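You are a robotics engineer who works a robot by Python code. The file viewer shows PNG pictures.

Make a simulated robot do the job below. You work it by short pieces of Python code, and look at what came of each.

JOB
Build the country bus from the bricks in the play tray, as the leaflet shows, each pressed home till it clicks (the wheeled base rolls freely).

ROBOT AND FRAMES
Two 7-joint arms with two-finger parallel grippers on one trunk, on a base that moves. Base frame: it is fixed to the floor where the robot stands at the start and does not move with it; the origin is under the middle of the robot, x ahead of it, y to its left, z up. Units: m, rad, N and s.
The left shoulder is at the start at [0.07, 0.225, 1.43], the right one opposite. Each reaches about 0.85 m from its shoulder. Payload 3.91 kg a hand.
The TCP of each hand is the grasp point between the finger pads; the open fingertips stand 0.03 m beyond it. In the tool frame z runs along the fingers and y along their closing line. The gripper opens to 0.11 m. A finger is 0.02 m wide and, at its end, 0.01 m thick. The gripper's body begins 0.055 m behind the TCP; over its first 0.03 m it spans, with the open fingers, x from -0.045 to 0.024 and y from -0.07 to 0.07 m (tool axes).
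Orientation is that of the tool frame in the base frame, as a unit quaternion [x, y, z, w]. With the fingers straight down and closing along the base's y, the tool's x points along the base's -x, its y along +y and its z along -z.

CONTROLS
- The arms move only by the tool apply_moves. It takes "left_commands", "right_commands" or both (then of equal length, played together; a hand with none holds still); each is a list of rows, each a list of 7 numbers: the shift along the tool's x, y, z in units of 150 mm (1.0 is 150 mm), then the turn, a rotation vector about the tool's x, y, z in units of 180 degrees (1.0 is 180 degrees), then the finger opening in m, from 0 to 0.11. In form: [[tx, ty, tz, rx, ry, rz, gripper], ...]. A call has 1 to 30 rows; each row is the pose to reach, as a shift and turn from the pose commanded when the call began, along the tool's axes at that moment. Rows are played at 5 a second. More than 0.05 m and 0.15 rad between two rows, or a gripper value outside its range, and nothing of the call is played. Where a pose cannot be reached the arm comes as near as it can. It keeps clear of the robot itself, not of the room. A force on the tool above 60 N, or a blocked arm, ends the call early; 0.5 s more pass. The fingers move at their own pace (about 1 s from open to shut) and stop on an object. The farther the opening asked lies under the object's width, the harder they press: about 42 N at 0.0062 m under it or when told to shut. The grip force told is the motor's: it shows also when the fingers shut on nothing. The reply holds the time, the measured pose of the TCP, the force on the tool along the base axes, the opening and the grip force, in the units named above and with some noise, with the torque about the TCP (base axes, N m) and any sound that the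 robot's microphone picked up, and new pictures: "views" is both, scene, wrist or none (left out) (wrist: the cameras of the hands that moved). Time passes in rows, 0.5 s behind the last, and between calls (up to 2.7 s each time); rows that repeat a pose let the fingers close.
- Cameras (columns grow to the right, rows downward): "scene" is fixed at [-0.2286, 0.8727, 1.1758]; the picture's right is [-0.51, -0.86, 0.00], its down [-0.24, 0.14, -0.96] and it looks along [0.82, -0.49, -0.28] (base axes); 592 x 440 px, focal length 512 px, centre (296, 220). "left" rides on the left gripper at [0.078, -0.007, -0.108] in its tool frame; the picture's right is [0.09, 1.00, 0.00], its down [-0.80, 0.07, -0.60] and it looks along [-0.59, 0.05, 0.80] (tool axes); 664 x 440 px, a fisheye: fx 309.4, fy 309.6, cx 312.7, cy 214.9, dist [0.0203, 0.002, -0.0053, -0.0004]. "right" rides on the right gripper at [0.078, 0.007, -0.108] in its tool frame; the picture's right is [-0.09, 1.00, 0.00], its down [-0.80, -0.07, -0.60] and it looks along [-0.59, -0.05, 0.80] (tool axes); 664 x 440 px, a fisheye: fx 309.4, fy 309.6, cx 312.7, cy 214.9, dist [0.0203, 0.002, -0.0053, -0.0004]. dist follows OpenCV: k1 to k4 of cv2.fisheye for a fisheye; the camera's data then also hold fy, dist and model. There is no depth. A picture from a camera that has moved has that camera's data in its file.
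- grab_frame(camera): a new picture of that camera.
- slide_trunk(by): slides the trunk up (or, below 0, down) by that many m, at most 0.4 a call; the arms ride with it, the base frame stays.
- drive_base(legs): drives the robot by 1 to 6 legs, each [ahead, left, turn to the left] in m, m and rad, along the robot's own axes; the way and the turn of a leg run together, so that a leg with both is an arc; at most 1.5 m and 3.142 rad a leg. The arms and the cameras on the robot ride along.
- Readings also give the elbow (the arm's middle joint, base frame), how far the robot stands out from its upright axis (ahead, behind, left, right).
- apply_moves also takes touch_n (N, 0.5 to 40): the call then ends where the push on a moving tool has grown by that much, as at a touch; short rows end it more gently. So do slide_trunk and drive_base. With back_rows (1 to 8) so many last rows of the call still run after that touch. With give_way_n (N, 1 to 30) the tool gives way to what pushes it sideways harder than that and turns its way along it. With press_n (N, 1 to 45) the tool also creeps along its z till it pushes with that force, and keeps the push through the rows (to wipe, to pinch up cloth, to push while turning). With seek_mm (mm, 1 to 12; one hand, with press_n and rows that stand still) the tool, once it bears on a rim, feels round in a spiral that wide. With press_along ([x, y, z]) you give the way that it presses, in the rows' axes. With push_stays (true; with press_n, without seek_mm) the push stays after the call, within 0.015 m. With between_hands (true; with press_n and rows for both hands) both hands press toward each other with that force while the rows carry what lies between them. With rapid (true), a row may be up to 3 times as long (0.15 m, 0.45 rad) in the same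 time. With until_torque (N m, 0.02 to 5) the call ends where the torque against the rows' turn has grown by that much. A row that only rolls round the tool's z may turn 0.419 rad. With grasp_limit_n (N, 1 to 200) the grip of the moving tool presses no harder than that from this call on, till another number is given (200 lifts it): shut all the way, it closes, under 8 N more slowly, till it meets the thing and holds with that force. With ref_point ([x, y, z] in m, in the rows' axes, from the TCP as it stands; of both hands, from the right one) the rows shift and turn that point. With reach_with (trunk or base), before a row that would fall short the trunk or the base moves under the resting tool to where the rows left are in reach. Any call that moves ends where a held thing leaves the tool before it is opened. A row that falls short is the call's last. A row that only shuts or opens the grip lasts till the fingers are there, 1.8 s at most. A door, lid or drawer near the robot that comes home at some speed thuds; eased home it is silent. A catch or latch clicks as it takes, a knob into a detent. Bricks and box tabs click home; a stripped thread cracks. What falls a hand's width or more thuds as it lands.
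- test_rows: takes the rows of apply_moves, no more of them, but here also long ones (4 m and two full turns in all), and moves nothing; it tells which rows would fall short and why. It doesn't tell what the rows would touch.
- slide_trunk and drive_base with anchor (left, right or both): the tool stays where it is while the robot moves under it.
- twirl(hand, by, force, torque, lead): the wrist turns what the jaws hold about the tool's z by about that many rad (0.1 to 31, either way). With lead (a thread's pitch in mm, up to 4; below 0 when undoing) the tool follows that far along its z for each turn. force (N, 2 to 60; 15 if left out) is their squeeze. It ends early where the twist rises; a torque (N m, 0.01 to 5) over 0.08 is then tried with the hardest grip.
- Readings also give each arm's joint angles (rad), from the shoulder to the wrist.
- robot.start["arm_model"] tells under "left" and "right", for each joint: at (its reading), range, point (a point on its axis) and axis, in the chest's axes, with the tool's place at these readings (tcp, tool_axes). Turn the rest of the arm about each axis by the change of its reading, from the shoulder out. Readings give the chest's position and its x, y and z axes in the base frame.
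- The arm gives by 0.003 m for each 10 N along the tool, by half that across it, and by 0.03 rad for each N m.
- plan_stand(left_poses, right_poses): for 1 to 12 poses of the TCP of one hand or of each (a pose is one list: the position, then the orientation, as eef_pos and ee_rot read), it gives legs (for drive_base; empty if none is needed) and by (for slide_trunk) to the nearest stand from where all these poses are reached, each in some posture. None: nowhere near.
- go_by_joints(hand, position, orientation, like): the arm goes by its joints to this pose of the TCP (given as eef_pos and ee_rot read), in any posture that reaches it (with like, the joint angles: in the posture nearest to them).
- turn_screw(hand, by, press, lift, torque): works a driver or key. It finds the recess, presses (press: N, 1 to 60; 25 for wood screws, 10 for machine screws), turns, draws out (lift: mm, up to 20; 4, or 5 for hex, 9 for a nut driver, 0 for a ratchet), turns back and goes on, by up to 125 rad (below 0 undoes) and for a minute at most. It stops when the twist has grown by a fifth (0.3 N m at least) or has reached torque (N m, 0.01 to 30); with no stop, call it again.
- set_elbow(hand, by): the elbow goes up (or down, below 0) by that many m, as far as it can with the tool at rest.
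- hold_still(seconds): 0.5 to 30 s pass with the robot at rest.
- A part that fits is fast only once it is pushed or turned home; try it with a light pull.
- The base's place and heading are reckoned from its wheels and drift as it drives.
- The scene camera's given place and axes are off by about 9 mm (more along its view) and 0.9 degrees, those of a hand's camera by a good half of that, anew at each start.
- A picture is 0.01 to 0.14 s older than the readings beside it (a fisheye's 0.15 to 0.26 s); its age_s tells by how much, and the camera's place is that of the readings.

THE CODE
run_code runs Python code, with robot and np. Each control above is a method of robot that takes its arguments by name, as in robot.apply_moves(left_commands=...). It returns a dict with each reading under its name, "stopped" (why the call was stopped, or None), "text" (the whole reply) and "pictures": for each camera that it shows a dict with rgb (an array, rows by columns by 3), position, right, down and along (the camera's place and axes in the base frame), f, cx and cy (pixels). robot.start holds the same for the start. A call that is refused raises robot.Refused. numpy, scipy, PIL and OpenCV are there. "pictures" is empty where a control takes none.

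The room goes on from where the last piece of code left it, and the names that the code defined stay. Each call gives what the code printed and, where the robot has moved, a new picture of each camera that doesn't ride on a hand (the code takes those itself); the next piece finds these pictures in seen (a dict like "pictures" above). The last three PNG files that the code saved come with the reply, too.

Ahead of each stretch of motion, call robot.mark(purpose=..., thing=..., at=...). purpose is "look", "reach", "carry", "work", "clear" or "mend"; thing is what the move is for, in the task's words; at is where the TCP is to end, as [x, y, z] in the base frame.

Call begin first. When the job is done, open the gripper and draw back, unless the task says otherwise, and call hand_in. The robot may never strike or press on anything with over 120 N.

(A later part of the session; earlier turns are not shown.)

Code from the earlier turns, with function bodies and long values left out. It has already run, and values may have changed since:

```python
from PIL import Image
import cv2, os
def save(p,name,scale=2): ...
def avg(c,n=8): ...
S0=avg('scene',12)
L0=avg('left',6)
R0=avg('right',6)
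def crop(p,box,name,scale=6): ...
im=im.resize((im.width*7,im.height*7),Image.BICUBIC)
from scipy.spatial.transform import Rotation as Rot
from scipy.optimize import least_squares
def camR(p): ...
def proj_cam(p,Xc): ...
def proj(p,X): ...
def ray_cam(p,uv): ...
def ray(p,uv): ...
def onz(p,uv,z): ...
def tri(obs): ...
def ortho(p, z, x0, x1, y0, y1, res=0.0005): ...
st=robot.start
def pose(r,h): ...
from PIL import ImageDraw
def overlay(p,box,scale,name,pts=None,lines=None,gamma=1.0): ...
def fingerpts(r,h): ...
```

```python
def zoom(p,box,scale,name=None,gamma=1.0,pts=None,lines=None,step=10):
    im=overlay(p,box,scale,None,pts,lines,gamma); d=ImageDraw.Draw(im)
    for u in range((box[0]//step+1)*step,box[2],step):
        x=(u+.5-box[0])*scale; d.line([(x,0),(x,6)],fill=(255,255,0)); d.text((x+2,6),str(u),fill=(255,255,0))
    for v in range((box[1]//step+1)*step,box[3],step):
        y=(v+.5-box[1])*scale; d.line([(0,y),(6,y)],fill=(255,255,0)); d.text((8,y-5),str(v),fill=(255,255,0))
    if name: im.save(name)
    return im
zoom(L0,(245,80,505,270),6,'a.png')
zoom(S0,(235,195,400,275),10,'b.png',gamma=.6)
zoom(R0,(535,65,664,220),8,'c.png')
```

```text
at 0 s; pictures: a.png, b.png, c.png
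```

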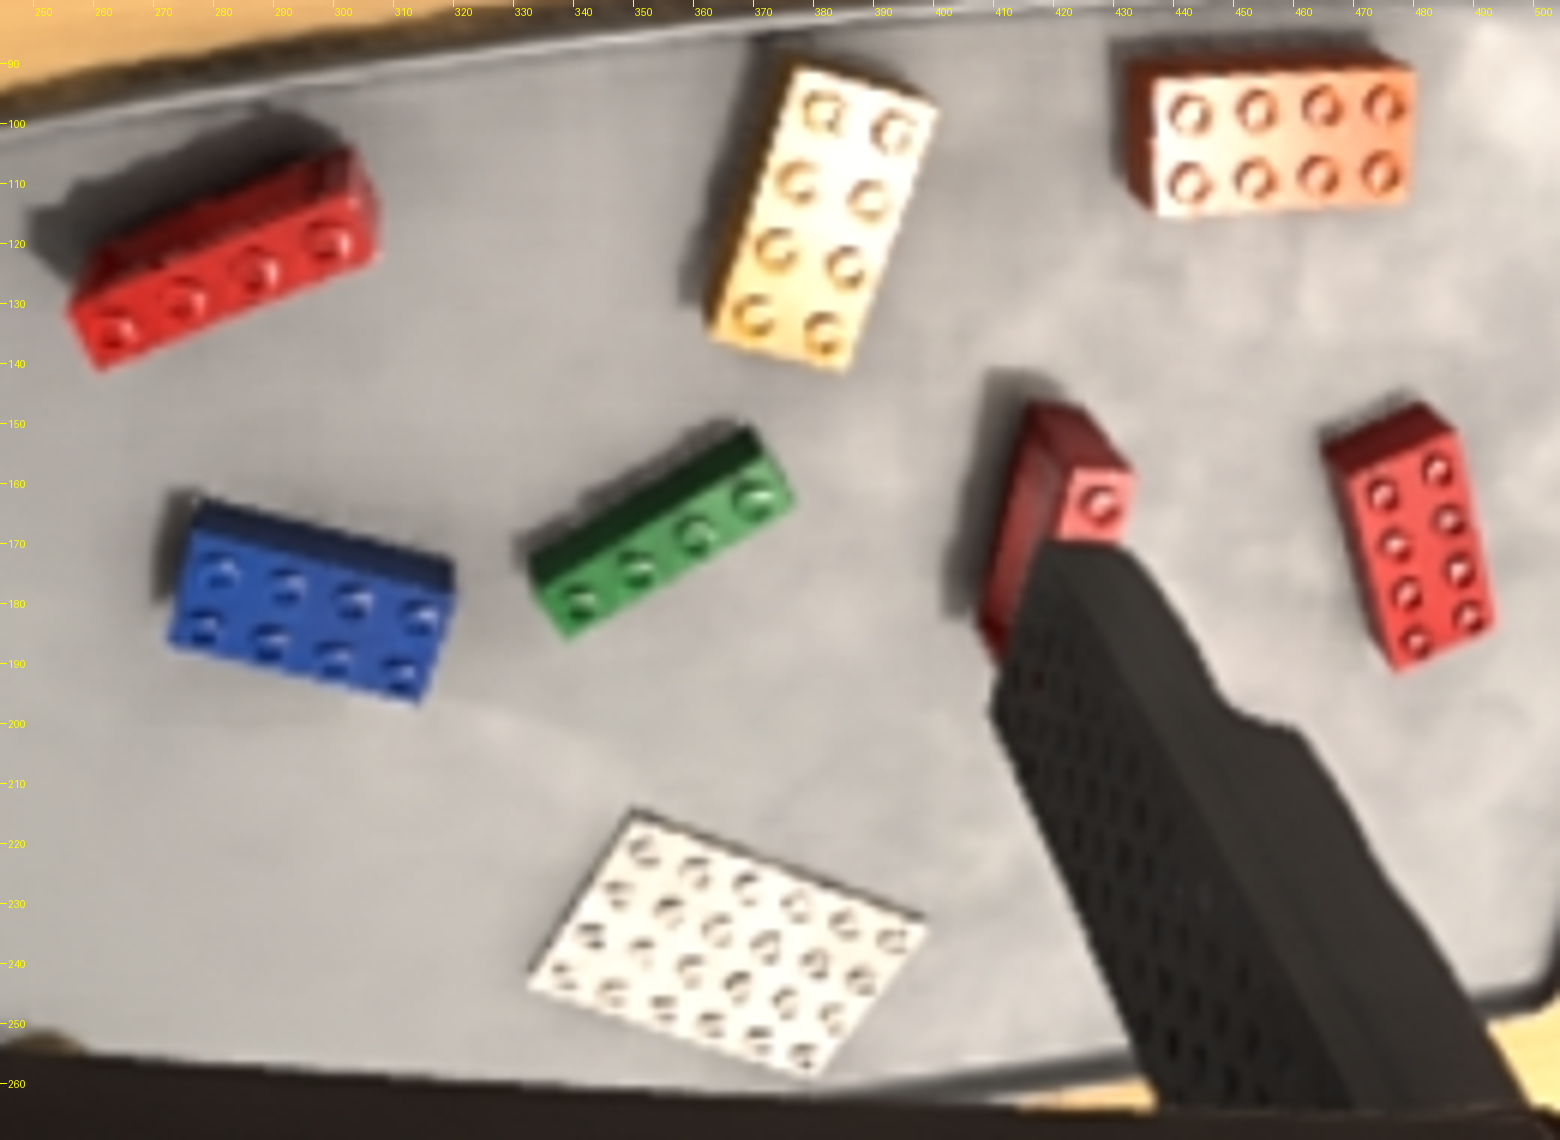

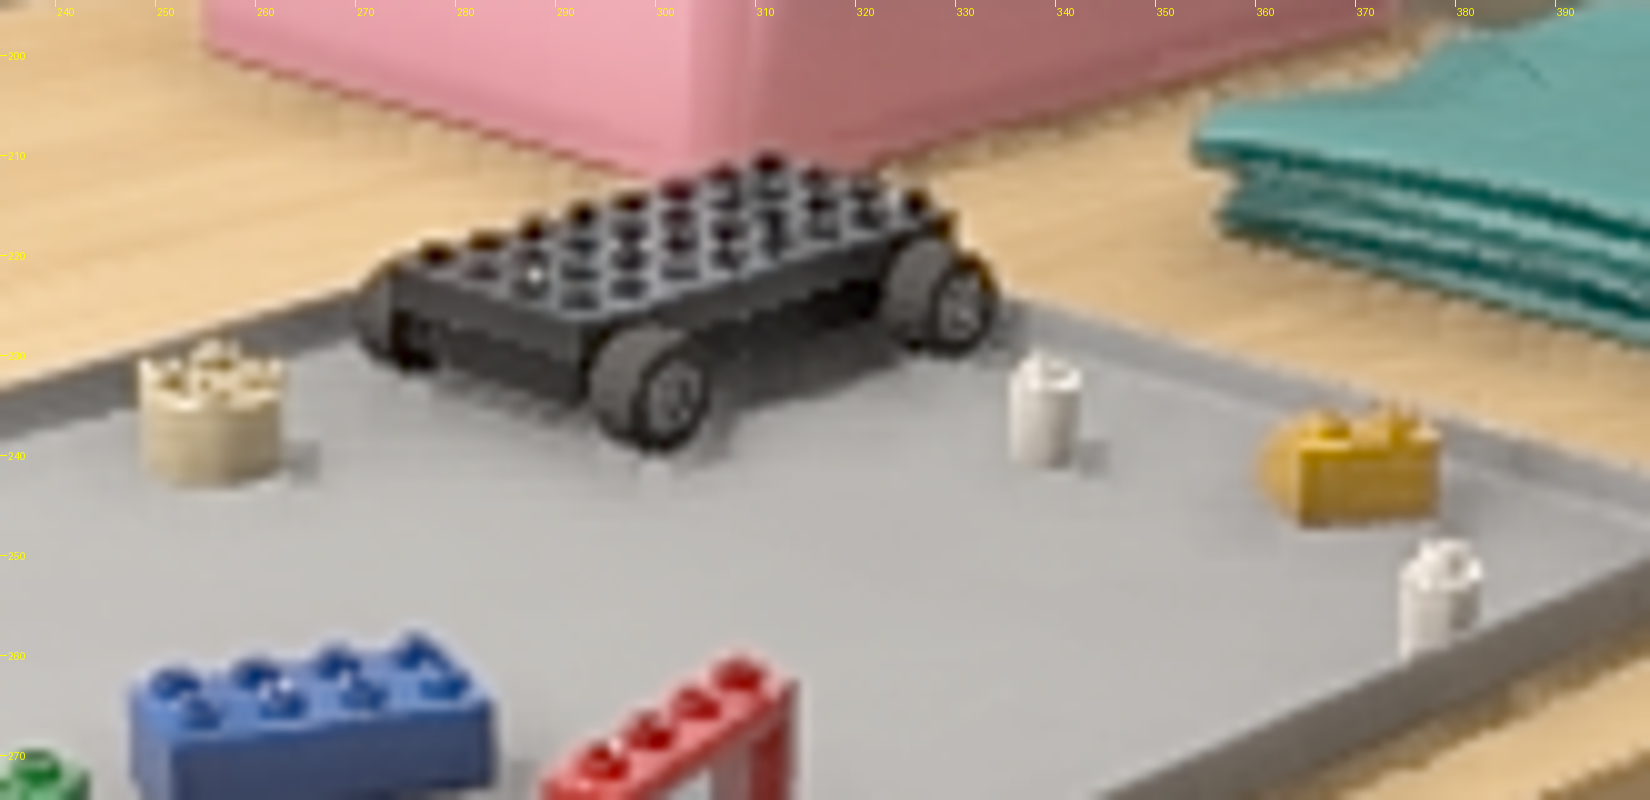

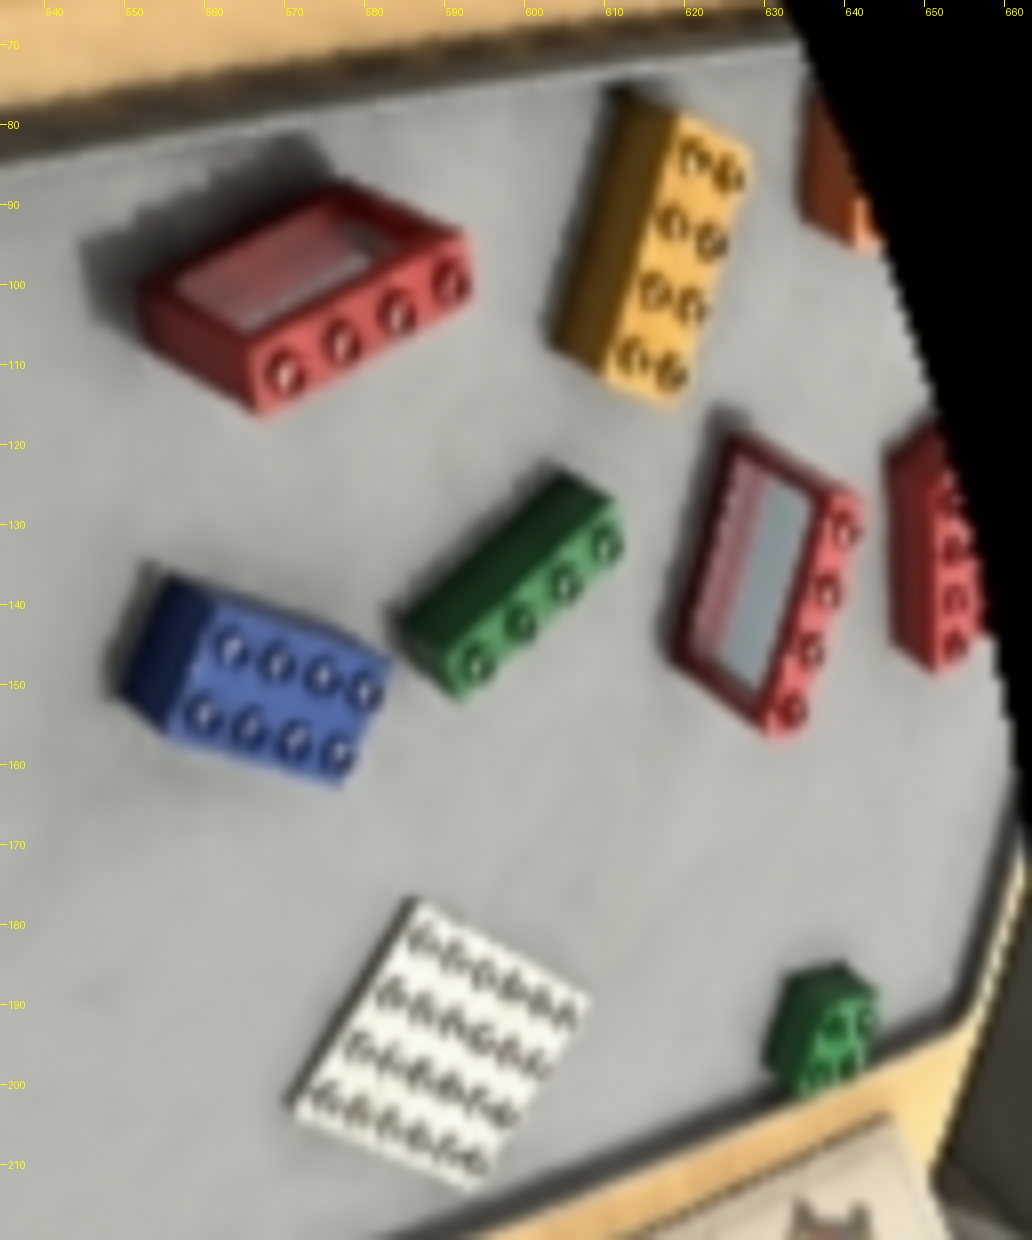

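```python
def Z(box,s,pts): return np.array([[box[0]+x/s-.5,box[1]+y/s-.5] for x,y in pts])
# nominal mounts from the start readings
MN={}
for h,p in(('left',L0),('right',R0)):
    t,R=pose(st,h); MN[h]=(R.T@(p['position']-t),R.T@camR(p)); print(h,MN[h])
def mkcam(p,pos,Rc):
    q=dict(p); q['position']=pos; q['right'],q['down'],q['along']=Rc.T; return q
def mount(h,d): return MN[h][0]+d[:3], MN[h][1]@Rot.from_rotvec(d[3:]).as_matrix()
def handcam(p,h,tR,d):
    m,Rm=mount(h,d); return mkcam(p,tR[0]+tR[1]@m,tR[1]@Rm)
def scenecam(p,d): return mkcam(p,S0['position']+d[:3],camR(S0)@Rot.from_rotvec(d[3:]).as_matrix())
oL={'blue':[(188,528),(457,594),(421,706),(166,644)],'yellow':[(797,66),(940,105),(847,374),(709,338)],
 'orange':[(1153,79),(1416,70),(1408,204),(1153,217)],'red':[(1341,477),(1455,429),(1495,627),(1396,674)],
 'green14':[(535,591),(762,451),(797,498),(568,640)],'win1':[(66,312),(357,189),(382,256),(99,375)],'plate':[(632,814),(930,927),(818,1078),(526,987)]}
oR={'blue':[(214,598),(393,660),(342,791),(166,737)],'yellow':[(679,112),(752,150),(680,410),(603,377)],
 'green14':[(445,662),(612,499),(626,548),(459,704)],'win1':[(249,346),(465,228),(477,292),(260,419)],'plate':[(419,899),(592,997),(473,1194),(294,1112)]}
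oS={'blue':[(1124,326),(962,347),(938,322),None],'yellow':[(993,525),(901,543),(838,458),None],'orange':[(775,596),(594,670),(531,636),None],
 'red':[(428,548),(360,588),(196,551),None],'plate':[(750,345),(490,367),(497,302),(741,285)]}
dims={'blue':(4,2,0),'yellow':(2,4,0),'orange':(4,2,0),'red':(2,4,0),'green14':(4,1,0),'win1':(4,1,1),'plate':(6,4,2)}
names=list(dims)
def corners(n,q,pitch,zs):
    a,b,k=dims[n]; a=a*pitch/2-1e-4; b=b*pitch/2-1e-4
    c=np.array([[-b,-a],[-b,a],[b,a],[b,-a]]); cs,sn=np.cos(q[2]),np.sin(q[2])
    return np.c_[c@np.array([[cs,sn],[-sn,cs]])+q[:2],np.full(4,zs[k])]
x0=[]
for n in names:
    X=onz(L0,Z((245,80),6,oL[n]),0.81); d=X[1]-X[0]+X[2]-X[3]; x0+= [*X.mean(0)[:2],np.arctan2(-d[0],d[1])]
FL=Z((100,120),4,[(431,129),(444,258),(1277,203),(1241,315)]); FR=Z((100,120),4,[(383,173),(421,298),(1259,101),(1250,232)])
SL=Z((100,120),4,[(176,588),(485,625),(1295,667),(1557,665)]); SR=Z((100,120),4,[(42,638),(309,640),(1201,598),(1545,559)])
FS=Z((240,60),6,[(176,571),(583,533),(1341,399),(1582,379)]); SS=Z((240,60),6,[(602,165),(533,168),(356,172),(278,175),(1648,94),(1608,95),(1504,96),(1458,96)])
fin=np.array([[.01,-.055,.03],[-.01,-.055,.03],[.01,.055,.03],[-.01,.055,.03]])
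tips=np.array([[0,.059,.03],[0,-.059,.03]])
def res(x,show=False):
    dS,dL,dR=x[:6],x[6:12],x[12:18]; pitch=x[18]; zs=x[19:22]; sx,sz,y1,y2=x[22:26]; Q=x[26:].reshape(-1,3)
    tl,tr=pose(st,'left'),pose(st,'right')
    cS=scenecam(S0,dS); cL=handcam(L0,'left',tl,dL); cR=handcam(R0,'right',tr,dR)
    r=[]; W=lambda t,X:t[0]+X@t[1].T
    for n,q in zip(names,Q):
        C=corners(n,q,pitch,zs)
        r.append((proj(cL,C)-Z((245,80),6,oL[n])).ravel()/.5)
        if n in oR: r.append((proj(cR,C)-Z((535,65),8,oR[n])).ravel()/.5)
        if n in oS:
            k=[i for i in range(4) if oS[n][i]]
            r.append((proj(cS,C[k])-Z((60,200),5,[oS[n][i] for i in k])).ravel()/.6)
    scr=np.array([[sx,y,sz] for y in(-y2,-y1,y1,y2)])
    r+=[(proj(cL,W(tl,fin))-FL).ravel()/1,(proj(cR,W(tr,fin))-FR).ravel()/1,(proj(cL,W(tl,scr))-SL).ravel()/.4,(proj(cR,W(tr,scr))-SR).ravel()/.4,
        (proj(cS,np.r_[W(tl,tips),W(tr,tips)])-FS).ravel()/.8,(proj(cS,np.r_[W(tl,scr),W(tr,scr)])-SS).ravel()/.6]
    r+=[dS/np.r_[[.01]*3,[.016]*3],dL/np.r_[[.004]*3,[.008]*3],dR/np.r_[[.004]*3,[.008]*3]]
    if show:
        for a in r: print(np.round(a,1))
    return np.concatenate(r)
sol=least_squares(res,np.r_[np.zeros(18),.016,.81,.83,.8,.02,-.065,.03,.055,x0],loss='soft_l1',x_scale='jac')
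x=sol.x; res(x,True); print(x[:6],x[6:12],x[12:18],x[18:26],sep='\n')
for n,q in zip(names,x[26:].reshape(-1,3)): print(n,q[:2],np.degrees(q[2]))
```

```text
left (array([ 0.0776, -0.0073, -0.1083]), array([[ 0.0888, -0.7997, -0.5938],
       [ 0.9961,  0.0709,  0.0535],
       [-0.0007, -0.5962,  0.8028]]))
right (array([ 0.076 ,  0.0063, -0.1081]), array([[-0.0887, -0.8012, -0.5918],
       [ 0.9961, -0.0741, -0.0489],
       [-0.0047, -0.5938,  0.8046]]))
[ 1.   0.7  0.3  0.1 -0.2 -0.7 -1.   0. ]
[ 0.9  0.8  0.6 -0.1 -0.5 -1.3 -1.1 -0.1]
[ 0.4  0.  -0.1  0.6 -0.1 -1.2]
[ 0.2 -0.6 -0.2 -0.1 -0.4 -0.8  0.5  0.2]
[ 0.3  0.1 -0.1  0.3 -1.4  0.1 -0.2  0.9]
[ 0.8 -0.5 -0.9 -0.3 -0.3  1.2]
[ 0.2  0.2 -0.2 -0.3 -0.5 -0.3 -0.4  0.4]
[ 0.7  0.4 -0.7  1.6 -0.6 -0.3]
[ 1.3  0.6  0.1 -0.2  0.5 -0.1 -0.8 -0. ]
[ 1.1 -1.   0.2  0.6 -0.4 -0.6]
[-1.4  1.3  0.2 -0.   0.2  1.2  0.2  0.4]
[-0.2 -1.5  0.9 -1.5  0.4 -1.1 -0.2  0.1]
[ 0.3 -0.9 -2.3 -0.2 -0.1  0.2  0.9 -0.7]
[ 0.1  0.6  0.4 -0.1 -0.4  1.6  0.2  0.2]
[ 0.3  1.2  0.3  0.1 -1.4 -0.1  0.2 -0.8]
[ 1.1  0.8  0.2 -0.1 -0.6 -1.6 -0.2  0.3]
[ 0.8 -0.2  0.5 -0.4 -0.8  0.7 -0.1  0.1]
[ 1.1 -0.6  0.9  0.3  0.  -2.2 -0.4  0.9]
[ 0.1 -0.9  0.6  0.6 -0.2 -0.9 -0.8  1.6]
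[ 0.1  0.5 -0.3 -0.3 -0.2  0.   0.2 -0. ]
[-0.4 -0.1  0.3  0.4  0.1 -0.4 -0.1  0.2]
[ 1.3 -0.7 -0.7 -0.8 -0.  -0.7 -0.7 -0.7]
[-0.5  0.5 -0.4  0.2 -0.1  0.2  0.5 -0.1 -0.   0.2 -0.2  0.1  0.2  0.1
  0.8  0.3]
[-0.3 -0.7 -1.3 -0.5  1.3 -0. ]
[ 0.2 -0.2 -0.5 -0.4  0.4 -0. ]
[-1.2  1.1  0.4  0.4 -0.4 -0.6]
[-0.0025 -0.0071 -0.0133 -0.008   0.0214 -0.0001]
[ 0.0009 -0.0009 -0.0018 -0.0034  0.0036 -0.0001]
[-0.005   0.0043  0.0016  0.0035 -0.0032 -0.0047]
[ 0.016   0.8035  0.8214  0.7923  0.0232 -0.0624  0.0249  0.0453]
blue [0.5585 0.4398] -10.54755753221101
yellow [0.4498 0.5418] -7.3693833166200005
orange [0.4142 0.6423] 13.955250647610049
red [0.5095 0.7157] 34.592448223022025
green14 [0.5319 0.5199] 41.86823660645664
win1 [0.4695 0.4173] 28.18504041465454
plate [0.6628 0.5628] -18.468114733880718
at 0 s; pictures: none, as the robot has not moved
```

```python
CAL={'scene':x[:6].copy(),'left':x[6:12].copy(),'right':x[12:18].copy()}
cS=scenecam(S0,CAL['scene']); cL=handcam(L0,'left',pose(st,'left'),CAL['left']); cR=handcam(R0,'right',pose(st,'right'),CAL['right'])
ZT=0.7843
b=(235,195)
print('tan',onz(cS,Z(b,10,[(212,385)]),ZT+.0192))
print('white far',onz(cS,Z(b,10,[(1046,378)]),ZT+.0192),'white near',onz(cS,Z(b,10,[(1440,572)]),ZT+.0192),onz(cL,[(143,138)],ZT+.0192))
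print('slope back bottom',onz(cS,Z(b,10,[(1300,528),(1442,520)]),ZT))
print('wheel bottoms',onz(cS,Z(b,10,[(668,450),(962,355)]),ZT))
for z in (.805,.81,.815):
    C=onz(cS,Z(b,10,[(392,280),(578,324),(952,222)]),z); print('base',z,C,np.linalg.norm(np.diff(C,axis=0),axis=1))
print('green22',onz(cS,Z((60,200),5,[(113,398)]),ZT+.0192),'win2',onz(cS,Z((60,200),5,[(563,380),(642,440),(677,432)]),ZT+.0384))
print('tray',onz(cS,[(20,294),(108,376),(410,247)],ZT+.012),onz(cL,[(97,137),(538,78),(508,247)],ZT+.012))
print('table',onz(cS,[(75,417),(500,224)],ZT-.003),onz(cL,[(558,68)],ZT-.003),onz(cR,[(170,158)],ZT-.003))
print('leaflet bottom',onz(cS,[(20,292),(212,237)],ZT-.003))
print('leaflet top right',tri([(cS,(167.5,117)),(cR,(576,380))]))
for i in range(4):
    p=robot.grab_frame(camera='right'); print(p.keys(),p['pictures']['right']['position'],p['pictures']['right']['along'])
Image.fromarray(np.hstack([ortho(cS,ZT+.0192,.33,.85,.05,.85,.001),ortho(cL,ZT+.0192,.33,.85,.05,.85,.001)])).save('a.png')
```

```text
tan [[0.7318 0.3707 0.8035]]
white far [[0.641  0.2083 0.8035]] white near [[0.5002 0.2142 0.8035]] [[0.4995 0.2175 0.8035]]
slope back bottom [[0.5758 0.1875 0.7843]
 [0.5639 0.1577 0.7843]]
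wheel bottoms [[0.6894 0.2775 0.7843]
 [0.712  0.18   0.7843]]
base 0.805 [[0.7758 0.3    0.805 ]
 [0.7243 0.2801 0.805 ]
 [0.7477 0.1582 0.805 ]] [0.0553 0.1241]
base 0.81 [[0.7618 0.3079 0.81  ]
 [0.7109 0.2883 0.81  ]
 [0.734  0.1681 0.81  ]] [0.0545 0.1224]
base 0.815 [[0.7477 0.3158 0.815 ]
 [0.6976 0.2965 0.815 ]
 [0.7203 0.178  0.815 ]] [0.0537 0.1206]
green22 [[0.6603 0.7466 0.8035]] win2 [[0.5513 0.6218 0.8227]
 [0.4918 0.6163 0.8227]
 [0.4919 0.6045 0.8227]]
tray [[0.666  0.8431 0.7963]
 [0.3508 0.7724 0.7963]
 [0.5025 0.1255 0.7963]] [[0.5003 0.1284 0.7963]
 [0.3495 0.764  0.7963]
 [0.6615 0.855  0.7963]]
table [[ 0.3122  0.8183  0.7813]
 [ 0.5414 -0.2204  0.7813]] [[0.3234 0.8107 0.7813]] [[ 0.5425 -0.2169  0.7813]]
leaflet bottom [[0.7118 0.8415 0.7813]
 [0.8167 0.4398 0.7813]]
leaflet top right (array([0.9167, 0.4939, 1.0504]), [array([-0.4, -1.6]), array([-0.6, -1.5])])
dict_keys(['stopped', 'text', 'taken', 'pictures']) [0.3676 0.0163 1.1903] [ 0.5918 -0.0505 -0.8045]
dict_keys(['stopped', 'text', 'taken', 'pictures']) [0.3676 0.0163 1.1903] [ 0.5918 -0.0505 -0.8045]
dict_keys(['stopped', 'text', 'taken', 'pictures']) [0.3676 0.0163 1.1903] [ 0.5918 -0.0505 -0.8045]
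dict_keys(['stopped', 'text', 'taken', 'pictures']) [0.3676 0.0163 1.1903] [ 0.5918 -0.0505 -0.8045]
at 0 s; pictures: a.png
```

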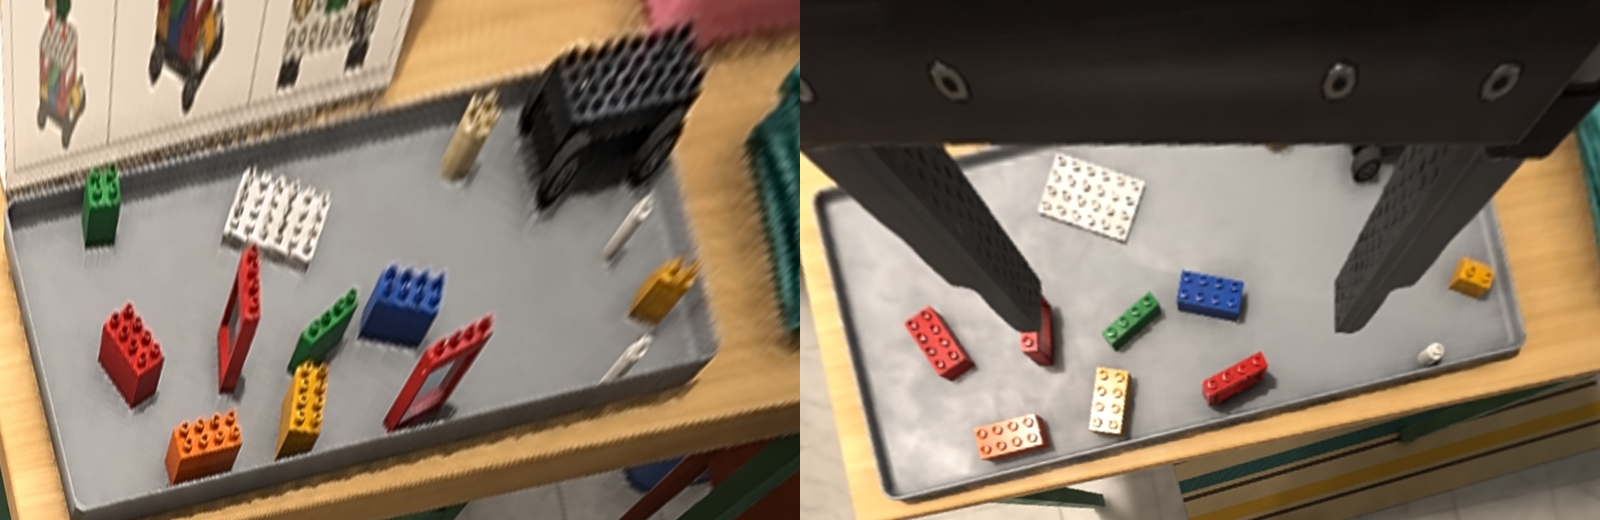

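```python
RD=np.diag([-1.,1,-1])
def Ryaw(psi,tilt=None):
    R=Rot.from_euler('z',psi,degrees=True).as_matrix()@RD
    return R if tilt is None else Rot.from_rotvec(np.radians(tilt)).as_matrix()@R
def pl(p,psi): return [*map(float,p),*map(float,Rot.from_matrix(Ryaw(psi)).as_quat())]
print('wardrobe foot',onz(cL,[(575,150),(596,10)],0),'rack foot',onz(cL,[(571,186),(553,233)],0),'table leg feet',onz(cL,[(402,40)],0),onz(cR,[(270,78),(505,25)],0))
LP=[pl((.5585,.44,.82),-10),pl((.45,.542,.82),-97),pl((.51,.716,.82),-55),pl((.66,.747,.82),-78),pl((.663,.563,.815),-108),pl((.60,.35,.85),-78),pl((.60,.35,.97),-78)]
RP=[pl((.74,.24,.825),102),pl((.732,.371,.82),102),pl((.5,.216,.82),12),pl((.585,.168,.82),70),pl((.62,.28,.85),102),pl((.62,.28,.85),12)]
r=robot.plan_stand(left_poses=LP,right_poses=RP); print(r)
```

```text
wardrobe foot [[ 0.6617  1.8578  0.    ]
 [-0.0555  1.6945  0.    ]] rack foot [[0.8735 1.9648 0.    ]
 [1.214  2.0362 0.    ]] table leg feet [[0.3808 0.7784 0.    ]] [[ 0.5855 -0.1636  0.    ]
 [ 0.3755  0.7826  0.    ]]
{'stopped': None, 'text': 'legs: [[0.3, 0.3, 0.0]]\nby: -0.2', 'legs': [[0.3, 0.3, 0.0]], 'by': -0.2, 'pictures': {}}
at 0 s; pictures: scene
```

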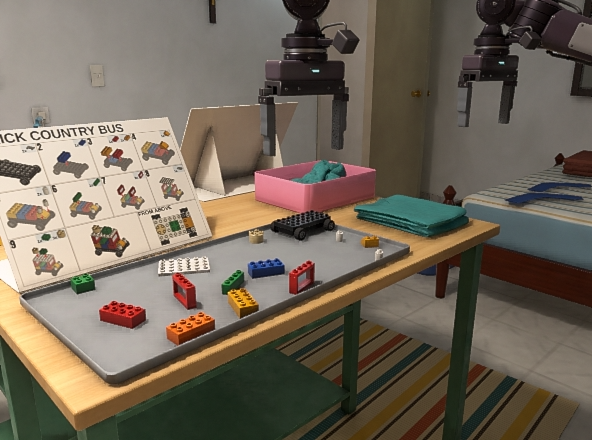

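```python
AM=st['arm_model']
def fk(h,q,full=False):
    m=AM[h]; R=np.eye(3); t=np.zeros(3); pts=[]
    for i in range(7):
        a=np.array(m['axis'][i],float); a/=np.linalg.norm(a); p=np.array(m['point'][i])
        pts.append(R@p+t)
        Ri=Rot.from_rotvec(a*(q[i]-m['at'][i])).as_matrix(); t=t+R@(p-Ri@p); R=R@Ri
    T=np.array(m['tool_axes']).T
    return (R@np.array(m['tcp'])+t,R@T,np.array(pts)) if full else (R@np.array(m['tcp'])+t,R@T)
def ik(h,p,R,q0):
    rg=np.array(AM[h]['range']); q0=np.clip(q0,rg[:,0]+.021,rg[:,1]-.021)
    def f(q):
        a,B=fk(h,q); return np.r_[a-p,.2*Rot.from_matrix(B@R.T).as_rotvec(),1e-3*(q-q0)]
    s=least_squares(f,q0,bounds=(rg[:,0]+.02,rg[:,1]-.02),max_nfev=60); return s.x,np.linalg.norm(s.fun[:6])
def check(stand,zc):
    Rb=Rot.from_euler('z',stand[2]).as_matrix(); c=np.array([stand[0]+.005,stand[1]+.003,zc])
    for h,PP in(('left',LP),('right',RP)):
        out=[]
        for P_ in PP:
            q,e=ik(h,Rb.T@(np.array(P_[:3])-c),Rb.T@Rot.from_quat(P_[3:]).as_matrix(),np.array(AM[h]['at']))
            out.append('%.0f/%.2f/%.2f/%.2f'%(e*1000,q[3],q[5],fk(h,q,True)[2][3][2]+zc))
        print(zc,h,out)
for zc in(1.25,1.2,1.15): check((0.091,0.316,0.211),zc)
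```

```text
1.25 left ['146/2.01/0.03/1.35', '61/2.08/-0.04/1.34', '32/1.71/0.21/1.34', '111/1.49/0.29/1.34', '149/1.74/0.14/1.34', '195/2.03/0.04/1.35', '147/1.99/0.14/1.35']
1.25 right ['0/0.87/-1.57/1.03', '0/0.60/-1.44/1.07', '0/2.00/-1.79/0.95', '0/1.74/-1.82/0.95', '0/1.53/-1.88/0.97', '0/1.59/-1.84/0.96']
1.2 left ['119/2.00/0.07/1.30', '32/2.08/0.01/1.30', '0/1.65/0.30/1.29', '82/1.43/0.36/1.29', '121/1.71/0.18/1.30', '172/2.01/0.08/1.30', '135/1.96/0.20/1.30']
1.2 right ['0/1.02/-1.76/0.98', '0/0.76/-1.61/1.02', '0/2.11/-1.93/0.90', '0/1.85/-1.95/0.91', '0/1.66/-1.99/0.92', '0/1.67/-1.97/0.92']
1.15 left ['98/1.98/0.12/1.25', '9/2.08/0.08/1.25', '0/1.72/0.37/1.28', '60/1.36/0.43/1.24', '99/1.67/0.23/1.25', '153/2.00/0.12/1.25', '127/1.94/0.25/1.26']
1.15 right ['0/1.14/-1.91/0.94', '0/0.88/-1.77/0.97', '16/2.23/-1.99/0.85', '16/1.98/-1.99/0.85', '22/1.78/-1.99/0.87', '22/1.78/-1.99/0.87']
at 0 s; pictures: none, as the robot has not moved
```

```python
rng=np.random.default_rng(0)
stand=(0.091,0.316,0.211); zc=1.25
Rb=Rot.from_euler('z',stand[2]).as_matrix(); c=np.array([stand[0]+.005,stand[1]+.003,zc])
for P_ in (LP[0],LP[5]):
    rg=np.array(AM['left']['range']); S=[]
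    for k in range(40):
        q,e=ik('left',Rb.T@(np.array(P_[:3])-c),Rb.T@Rot.from_quat(P_[3:]).as_matrix(),rng.uniform(rg[:,0],rg[:,1]))
        if e<1e-3: S.append(np.r_[q,fk('left',q,True)[2][3]+[0,0,zc],np.min(np.minimum(q-rg[:,0],rg[:,1]-q))])
    S=np.array(S); print(np.round(S[np.argsort(S[:,9])],2)); print()
```

```text
[[ 0.25 -0.17 -0.31  1.45 -0.44 -1.75  0.39  0.16  0.17  0.97  0.23]
 [ 0.31 -0.09 -0.61  1.42  0.62 -1.76 -0.39  0.17  0.19  0.97  0.25]
 [ 0.31 -0.08 -0.62  1.42  0.67 -1.76 -0.43  0.17  0.19  0.97  0.24]
 [ 0.46 -0.09 -0.8   1.24  1.34 -1.85 -0.95  0.21  0.18  0.99  0.13]
 [ 0.39 -0.33  0.02  1.2  -1.45 -1.88  1.16  0.19  0.13  1.    0.02]
 [ 1.09  0.21 -1.4   1.2  -1.45 -0.45  2.11  0.33  0.27  1.12  0.02]
 [ 1.09  0.21 -1.4   1.2  -1.45 -0.45  2.11  0.33  0.27  1.12  0.02]
 [ 1.09  0.21 -1.4   1.2  -1.45 -0.45  2.11  0.33  0.27  1.12  0.02]
 [ 1.09  0.21 -1.4   1.2  -1.45 -0.45  2.11  0.33  0.27  1.12  0.02]
 [ 1.15  0.21 -1.5   1.22 -1.4  -0.37  2.14  0.34  0.27  1.13  0.07]
 [ 1.17  0.21 -1.54  1.23 -1.38 -0.34  2.16  0.34  0.27  1.14  0.08]
 [ 1.44  0.16 -1.97  1.31 -1.13 -0.01  2.35  0.36  0.25  1.21  0.33]
 [ 1.72 -0.02 -2.43  1.41 -0.73  0.28  2.67  0.36  0.2   1.28  0.13]
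 [ 1.73 -0.04 -2.46  1.41 -0.7   0.29  2.69  0.36  0.2   1.29  0.11]]

[[ 0.45 -0.29 -0.55  1.21  0.09 -1.73 -1.04  0.2   0.13  1.    0.11]
 [ 0.46 -0.32 -0.41  1.17 -0.49 -1.74 -0.59  0.21  0.12  1.01  0.09]
 [ 0.5  -0.34 -0.33  1.11 -0.77 -1.74 -0.36  0.22  0.12  1.01  0.07]
 [ 0.54 -0.35 -0.28  1.04 -0.98 -1.74 -0.17  0.23  0.11  1.02  0.05]
 [ 1.21 -0.14 -1.44  0.81 -1.45 -0.38  0.9   0.34  0.16  1.15  0.02]
 [ 1.21 -0.14 -1.44  0.81 -1.45 -0.38  0.9   0.34  0.16  1.15  0.02]
 [ 1.21 -0.14 -1.44  0.81 -1.45 -0.38  0.9   0.34  0.16  1.15  0.02]
 [ 1.29 -0.14 -1.61  0.85 -1.39 -0.21  0.97  0.35  0.16  1.17  0.08]
 [ 1.3  -0.14 -1.64  0.86 -1.37 -0.18  0.99  0.35  0.16  1.17  0.09]
 [ 1.31 -0.14 -1.65  0.86 -1.37 -0.17  0.99  0.35  0.16  1.17  0.1 ]
 [ 1.32 -0.14 -1.67  0.87 -1.36 -0.14  1.    0.35  0.16  1.18  0.11]
 [ 1.33 -0.14 -1.7   0.87 -1.34 -0.11  1.02  0.35  0.16  1.18  0.12]
 [ 1.35 -0.15 -1.74  0.88 -1.33 -0.08  1.04  0.35  0.16  1.18  0.14]
 [ 1.5  -0.19 -2.04  0.97 -1.15  0.2   1.22  0.36  0.15  1.22  0.22]
 [ 1.53 -0.2  -2.09  0.99 -1.11  0.24  1.25  0.36  0.15  1.23  0.21]
 [ 1.59 -0.22 -2.2   1.03 -1.02  0.33  1.34  0.35  0.14  1.25  0.18]
 [ 1.72 -0.3  -2.44  1.11 -0.76  0.5   1.56  0.35  0.12  1.28  0.1 ]
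 [ 1.77 -0.35 -2.55  1.15 -0.61  0.55  1.68  0.34  0.11  1.29  0.02]]
at 0 s; pictures: none, as the robot has not moved
```

```python
# frame corners of the panel grid in the scene crop (box (0,110), scale 8)
src=Z((0,110),8,[(192,1414),(1660,990),(1352,160),(292,268),(640,1283),(1205,1122),(522,941),(1103,818),(405,606),(800,540),(1150,478),(700,226),(1052,190)])
dst=np.array([[0,3],[4,3],[4,0],[1,0],[1,3],[2.75,3],[1,2],[2.75,2],[1,1],[2,1],[3,1],[2,0],[3,0]],float)
k=[0,1,2,3,4,6,8,9,10,11,12]
Wp,Hp=450,370
H,_=cv2.findHomography(dst[k]*[Wp,Hp],src[k],0)
print(cv2.perspectiveTransform((dst*[Wp,Hp])[None],H)[0]-src)
LEAF=cv2.warpPerspective(S0['rgb'],H,(4*Wp,3*Hp),flags=cv2.INTER_LANCZOS4|cv2.WARP_INVERSE_MAP)
Image.fromarray(LEAF).save('a.png')
```

```text
[[-0.0615  0.0416]
 [-0.1645 -0.1746]
 [ 0.5732 -0.164 ]
 [ 0.1231  0.0879]
 [-0.0784  0.172 ]
 [ 9.6845 -3.0291]
 [ 0.0368  0.0101]
 [ 8.9621 -2.9259]
 [ 0.2304 -0.4305]
 [ 0.4984 -0.2416]
 [ 0.0932  0.47  ]
 [-0.5956  0.137 ]
 [-0.655   0.0919]]
at 0 s; pictures: a.png
```

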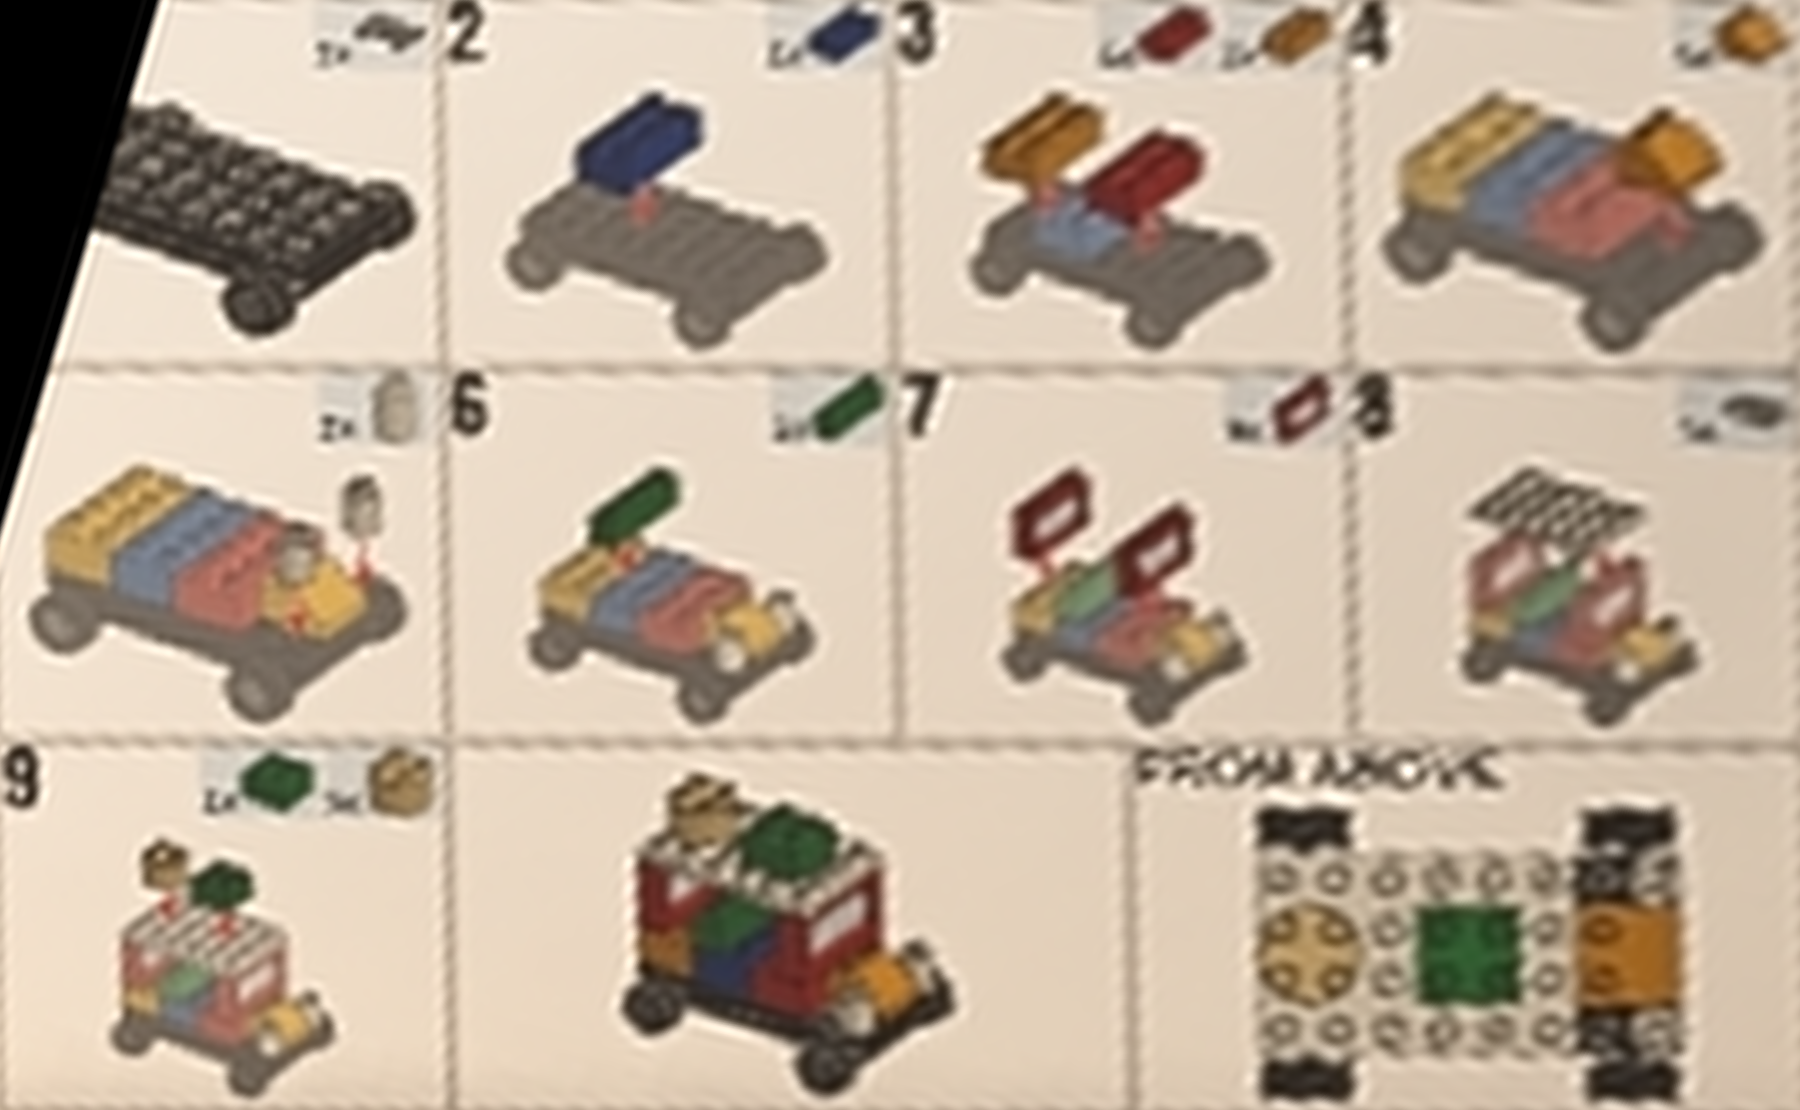

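```python
hsv=cv2.cvtColor(LEAF,cv2.COLOR_RGB2HSV_FULL)
for nm,(u,v) in dict(step3=(1050,150),slope4=(1680,155),faded24=(1430,185),fadedslope=(330,600),final24=(665,955),finalslope=(880,985)).items(): print(nm,np.median(hsv[v-6:v+6,u-6:u+6].reshape(-1,3),0))
hs=cv2.cvtColor(S0['rgb'],cv2.COLOR_RGB2HSV_FULL)
for nm,(u,v) in dict(yellow=(249,311),orange=(197,331),slope=(371,243)).items(): print(nm,np.median(hs[v-1:v+2,u-1:u+2].reshape(-1,3),0))
QN={'left':np.array([.31,-.05,-.55,1.45,.3,-1.76,-.3]),'right':np.array([.31,-.05,-.55,1.45,.3,-1.76,-.3])}
def check(stand,zc):
    Rb=Rot.from_euler('z',stand[2]).as_matrix(); c=np.array([stand[0]+.005,stand[1]+.003,zc])
    for h,PP in(('left',LP),('right',RP)):
        out=[]
        for P_ in PP:
            q,e=ik(h,Rb.T@(np.array(P_[:3])-c),Rb.T@Rot.from_quat(P_[3:]).as_matrix(),QN[h])
            out.append('%.0f/%.2f/%.2f/%.2f'%(e*1000,q[1],q[3],q[5]))
        print(zc,h,out)
for zc in(1.29,1.26,1.23): check((0.110,0.228,0.211),zc)
q1,e=ik('left',np.array([.43,.30,-.29]),Ryaw(-22),QN['left']); print(q1,e)
q0=np.array(st['left_joint angles'])
for s in np.linspace(0,1,9): print(s,fk('left',q0+s*(q1-q0))[0]+[0,0,1.43])
```

```text
step3 [ 22. 183. 151.]
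slope4 [ 24. 201. 182.]
faded24 [ 27. 127. 174.]
fadedslope [ 27. 153. 220.]
final24 [ 21. 162. 134.]
finalslope [ 23. 189. 187.]
yellow [ 24. 229.  60.]
orange [ 13. 222.  88.]
slope [ 25. 225. 103.]
1.29 left ['0/-0.03/1.49/-1.66', '0/-0.08/1.83/-1.69', '0/0.09/1.37/-1.64', '1/0.25/0.14/-1.19', '0/0.07/0.81/-1.44', '0/-0.16/1.34/-1.69', '3/-0.18/1.57/-1.99']
1.29 right ['0/-0.08/0.79/-1.47', '11/-0.34/0.12/-1.16', '0/0.13/1.80/-1.70', '0/-0.00/1.66/-1.68', '0/-0.12/1.39/-1.71', '0/-0.09/1.36/-1.71']
1.26 left ['0/-0.01/1.57/-1.75', '0/-0.10/1.92/-1.77', '0/0.08/1.45/-1.72', '0/0.28/0.42/-1.36', '0/0.04/0.93/-1.55', '0/-0.17/1.41/-1.77', '19/-0.19/1.63/-1.99']
1.26 right ['0/-0.09/0.90/-1.57', '2/-0.35/0.13/-1.24', '0/0.17/1.88/-1.79', '0/0.00/1.73/-1.76', '0/-0.13/1.46/-1.79', '0/-0.07/1.43/-1.80']
1.23 left ['0/0.01/1.63/-1.83', '0/-0.10/1.99/-1.85', '0/0.07/1.52/-1.80', '0/0.27/0.58/-1.48', '0/0.00/1.03/-1.66', '0/-0.18/1.47/-1.85', '34/-0.19/1.68/-1.99']
1.23 right ['0/-0.11/0.99/-1.66', '0/-0.31/0.43/-1.42', '0/0.20/1.95/-1.88', '0/0.01/1.79/-1.85', '0/-0.15/1.52/-1.87', '0/-0.05/1.49/-1.89']
[ 0.036   0.0066  0.2108  2.1013  0.0008 -1.9871 -0.5954] 0.035875933181716495
0.0 [0.4069 0.445  1.073 ]
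0.125 [0.4463 0.4523 1.0731]
0.25 [0.4805 0.4608 1.0864]
0.375 [0.5008 0.4713 1.1053]
0.5 [0.5037 0.4783 1.1198]
0.625 [0.4917 0.4719 1.1233]
0.75 [0.4719 0.4421 1.1172]
0.875 [0.4511 0.3837 1.1117]
1.0 [0.4319 0.3004 1.1219]
at 0 s; pictures: none, as the robot has not moved
```

```python
nn=np.array([np.cos(.211),np.sin(.211)]); ll=np.array([-nn[1],nn[0]])
LP=[pl((.5585,.44,.92),-10),pl((.45,.542,.92),-97),pl((.51,.716,.92),-55),pl((.66,.747,.82),-78),pl((.663,.563,.815),-108),pl((.60,.35,.85),-78),pl((.60,.35,.97),-78)]
RP=[pl((.74,.24,.825),102),pl((.732,.371,.82),102),pl((.5,.216,.92),12),pl((.585,.168,.92),70),pl((.62,.28,.85),102),pl((.60,.35,.97),102)]
for n_,l_,zc in((.18,.22,1.30),(.19,.22,1.31),(.19,.22,1.29)):
    s=n_*nn+l_*ll; print(s); check((*s,.211),zc)
q1,e=ik('left',np.array([.44,.29,-.355]),Ryaw(-22),QN['left']); print(q1,e)
```

```text
[0.1299 0.2528]
1.3 left ['0/0.04/1.76/-1.93', '0/-0.08/2.13/-1.93', '0/0.04/1.71/-1.91', '0/0.26/0.55/-1.33', '0/0.04/0.94/-1.47', '0/-0.15/1.38/-1.68', '1/-0.19/1.61/-1.99']
1.3 right ['0/-0.05/0.96/-1.51', '0/-0.26/0.44/-1.31', '0/0.27/2.11/-1.96', '0/0.04/1.95/-1.94', '0/-0.08/1.50/-1.71', '2/-0.17/1.62/-1.99']
[0.1397 0.2549]
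1.31 left ['0/0.05/1.78/-1.91', '0/-0.08/2.14/-1.90', '0/0.03/1.72/-1.89', '0/0.26/0.59/-1.33', '0/0.05/0.97/-1.46', '0/-0.14/1.39/-1.66', '0/-0.19/1.63/-1.98']
1.31 right ['0/-0.04/0.99/-1.50', '0/-0.25/0.50/-1.32', '0/0.28/2.12/-1.92', '0/0.05/1.96/-1.91', '0/-0.07/1.51/-1.69', '0/-0.18/1.64/-1.98']
[0.1397 0.2549]
1.29 left ['0/0.06/1.81/-1.96', '0/-0.07/2.18/-1.96', '0/0.04/1.76/-1.94', '0/0.25/0.69/-1.41', '0/0.02/1.04/-1.53', '0/-0.15/1.44/-1.72', '9/-0.17/1.67/-1.99']
1.29 right ['0/-0.06/1.05/-1.56', '0/-0.24/0.63/-1.40', '0/0.29/2.16/-1.98', '0/0.05/2.00/-1.97', '0/-0.08/1.56/-1.74', '10/-0.16/1.68/-1.99']
[ 0.0728  0.0137  0.1774  1.9189  0.0053 -1.9871 -0.5667] 0.0022338935582498793
at 0 s; pictures: none, as the robot has not moved
```

```python
LOG=[]
def brief(r):
    s='t=%.1f stopped=%s'%(r.get('time',-1),r['stopped'])
    for h in('left','right'):
        if h+'_eef_pos' in r:
            t,R=pose(r,h); e=Rot.from_matrix(R@RD).as_euler('zyx',degrees=True)
            s+='\n %s p=%s ypr=%s F=%s gap=%.4f grip=%.1f q=%s'%(h,t,np.round(e,1),r[h+'_ft_force'],r[h+'_finger_gap'],r[h+'_gripper_force'],r[h+'_joint angles'])
    print(s)
robot.mark(purpose='reach',thing='blue brick',at=[0.46,0.29,1.07])
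q1,e=ik('left',np.array([.455,.287,-.36]),Ryaw(-22),QN['left']); print(q1,e)
P_=pl((.46,.29,1.07),-22)
r=robot.go_by_joints(hand='left',position=P_[:3],orientation=P_[3:],like=[float(v) for v in q1]); LOG.append(r); print(r['text'])
```

```text
[ 0.1129  0.1142  0.0533  1.8491  0.2737 -1.986  -0.7019] 5.909729267945061e-06
Traceback (most recent call last):
  File "code14", line 13, in <module>
    r=robot.go_by_joints(hand='left',position=P_[:3],orientation=P_[3:],like=[float(v) for v in q1]); LOG.append(r); print(r['text'])
Refused: it found no way there; nothing moved
at 0 s; pictures: scene
```

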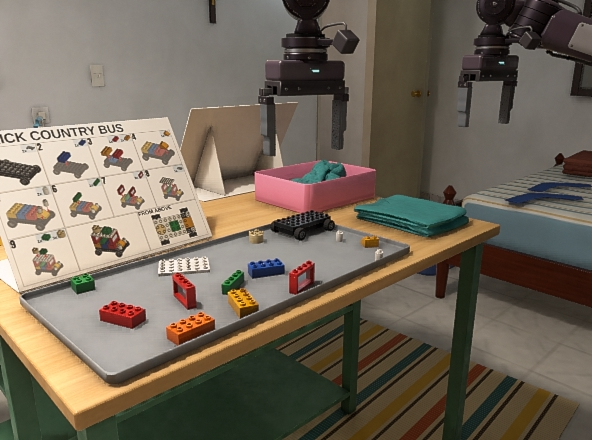

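```python
for tgt,psi in(((.50,.34,1.03),-22),((.50,.40,1.03),-22),((.48,.42,1.03),-40),((.50,.36,1.03),0)):
    q1,e=ik('left',np.array(tgt)-[.0055,.003,1.43],Ryaw(psi),np.array([.3,.3,-.5,1.6,.3,-1.76,-.3])); print(tgt,q1,e)
    P_=pl(tgt,psi)
    robot.mark(purpose='reach',thing='blue brick',at=list(tgt))
    try:
        r=robot.go_by_joints(hand='left',position=P_[:3],orientation=P_[3:],like=[float(v) for v in q1]); LOG.append(r); print(r['text']); break
    except robot.Refused as ex: print(ex)
```

```text
(0.5, 0.34, 1.03) [ 0.2278  0.1035  0.1746  1.5872  0.2324 -1.8406 -0.8022] 7.584695647147722e-06
time: 5.5
left_eef_pos: [0.5, 0.3409, 1.0301]
left_ee_rot: [0.19, 0.982, 0.0, -0.001]
left_ft_force: [0.2, -0.1, -0.1]
left_torque: [-0.02, -0.03, 0.01]
left_finger_gap: 0.1099
left_gripper_force: 0.1
left_joint angles: [0.22, 0.087, 0.202, 1.611, 0.145, -1.843, -0.738]
left_elbow: [0.1559, 0.2547, 1.1446]
right_eef_pos: [0.4436, 0.01, 1.082]
right_ee_rot: [0.0, 1.0, -0.001, 0.0]
right_ft_force: [0.0, -0.5, -0.6]
right_torque: [0.0, 0.0, 0.0]
right_finger_gap: 0.11
right_gripper_force: 0.1
right_joint angles: [0.229, -0.145, -0.545, 1.712, -0.01, -1.983, 0.571]
right_elbow: [0.1534, -0.1716, 1.1481]
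trunk travel left (down, up): [-0.925, 0.015]
robot x, y, heading: [0.0012, -0.0005, -0.001]
stands out: [0.547, 0.265, 0.409, 0.286]
chest position: [0.0053, 0.0024, 1.4308]
chest axes: [[1.0, 0.0, -0.0035], [0.0, 1.0, -0.0012], [0.0035, 0.0012, 1.0]]
at 6 s; pictures: scene
```

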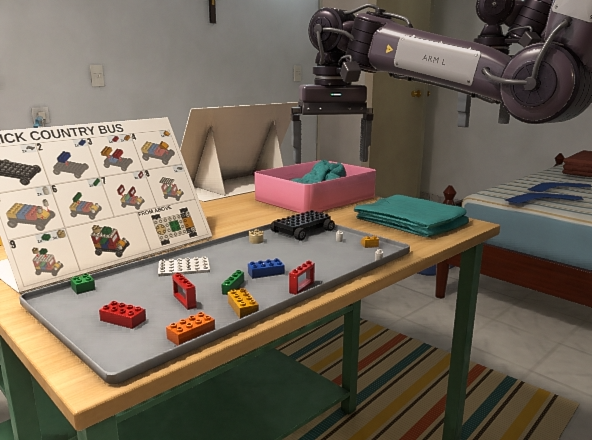

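```python
L1=avg('left',4); R1=avg('right',2); S1=avg('scene',4); r1=r
for h,p in(('left',L1),('right',R1)):
    t,R=pose(r,h); print(h,R.T@(p['position']-t),R.T@camR(p))
save(L1,'a.png')
robot.mark(purpose='reach',thing='play tray',at=[0.567,0.357,1.08])
r=robot.drive_base(legs=[[0.155,0.24,0.211]]); LOG.append(r); print(r['text'])
```

```text
left [ 0.0775 -0.0078 -0.1069] [[ 0.0877 -0.7999 -0.5937]
 [ 0.9962  0.0702  0.0524]
 [-0.0002 -0.596   0.803 ]]
right [ 0.0758  0.0064 -0.1082] [[-0.0887 -0.8018 -0.591 ]
 [ 0.996  -0.0736 -0.0497]
 [-0.0037 -0.593   0.8052]]
time: 8.6
left_eef_pos: [0.5664, 0.6852, 1.0166]
left_ee_rot: [0.089, 0.996, -0.006, -0.015]
left_ft_force: [-0.3, 0.6, 0.2]
left_torque: [-0.01, 0.01, 0.0]
left_finger_gap: 0.1099
left_gripper_force: 0.1
left_joint angles: [0.349, 0.106, 0.176, 1.381, 0.141, -1.785, -0.719]
left_elbow: [0.2608, 0.5382, 1.158]
right_eef_pos: [0.5675, 0.3336, 1.0627]
right_ee_rot: [-0.102, 0.995, -0.02, -0.014]
right_ft_force: [1.1, -0.5, -0.6]
right_torque: [0.01, 0.01, -0.02]
right_finger_gap: 0.11
right_gripper_force: 0.0
right_joint angles: [0.283, -0.154, -0.494, 1.566, -0.014, -1.941, 0.527]
right_elbow: [0.3274, 0.1124, 1.1513]
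the right upper arm leant on something, up to 156 N
trunk travel left (down, up): [-0.926, 0.014]
robot x, y, heading: [0.1224, 0.2448, 0.2]
stands out: [0.573, 0.268, 0.412, 0.285]
chest position: [0.1083, 0.2456, 1.4319]
chest axes: [[0.98, 0.1987, 0.0116], [-0.1987, 0.9801, -0.0021], [-0.0118, -0.0002, 0.9999]]
hardest press of base, trunk or arm so far: 145 N
stops so far: 1
stopped in leg 1: the robot was blocked (trunk on the other arm, right, 1.25 m up); the commanded pose is now the measured one
at 9 s; hardest press of base, trunk or arm so far: 145 N; pictures: scene, a.png
```

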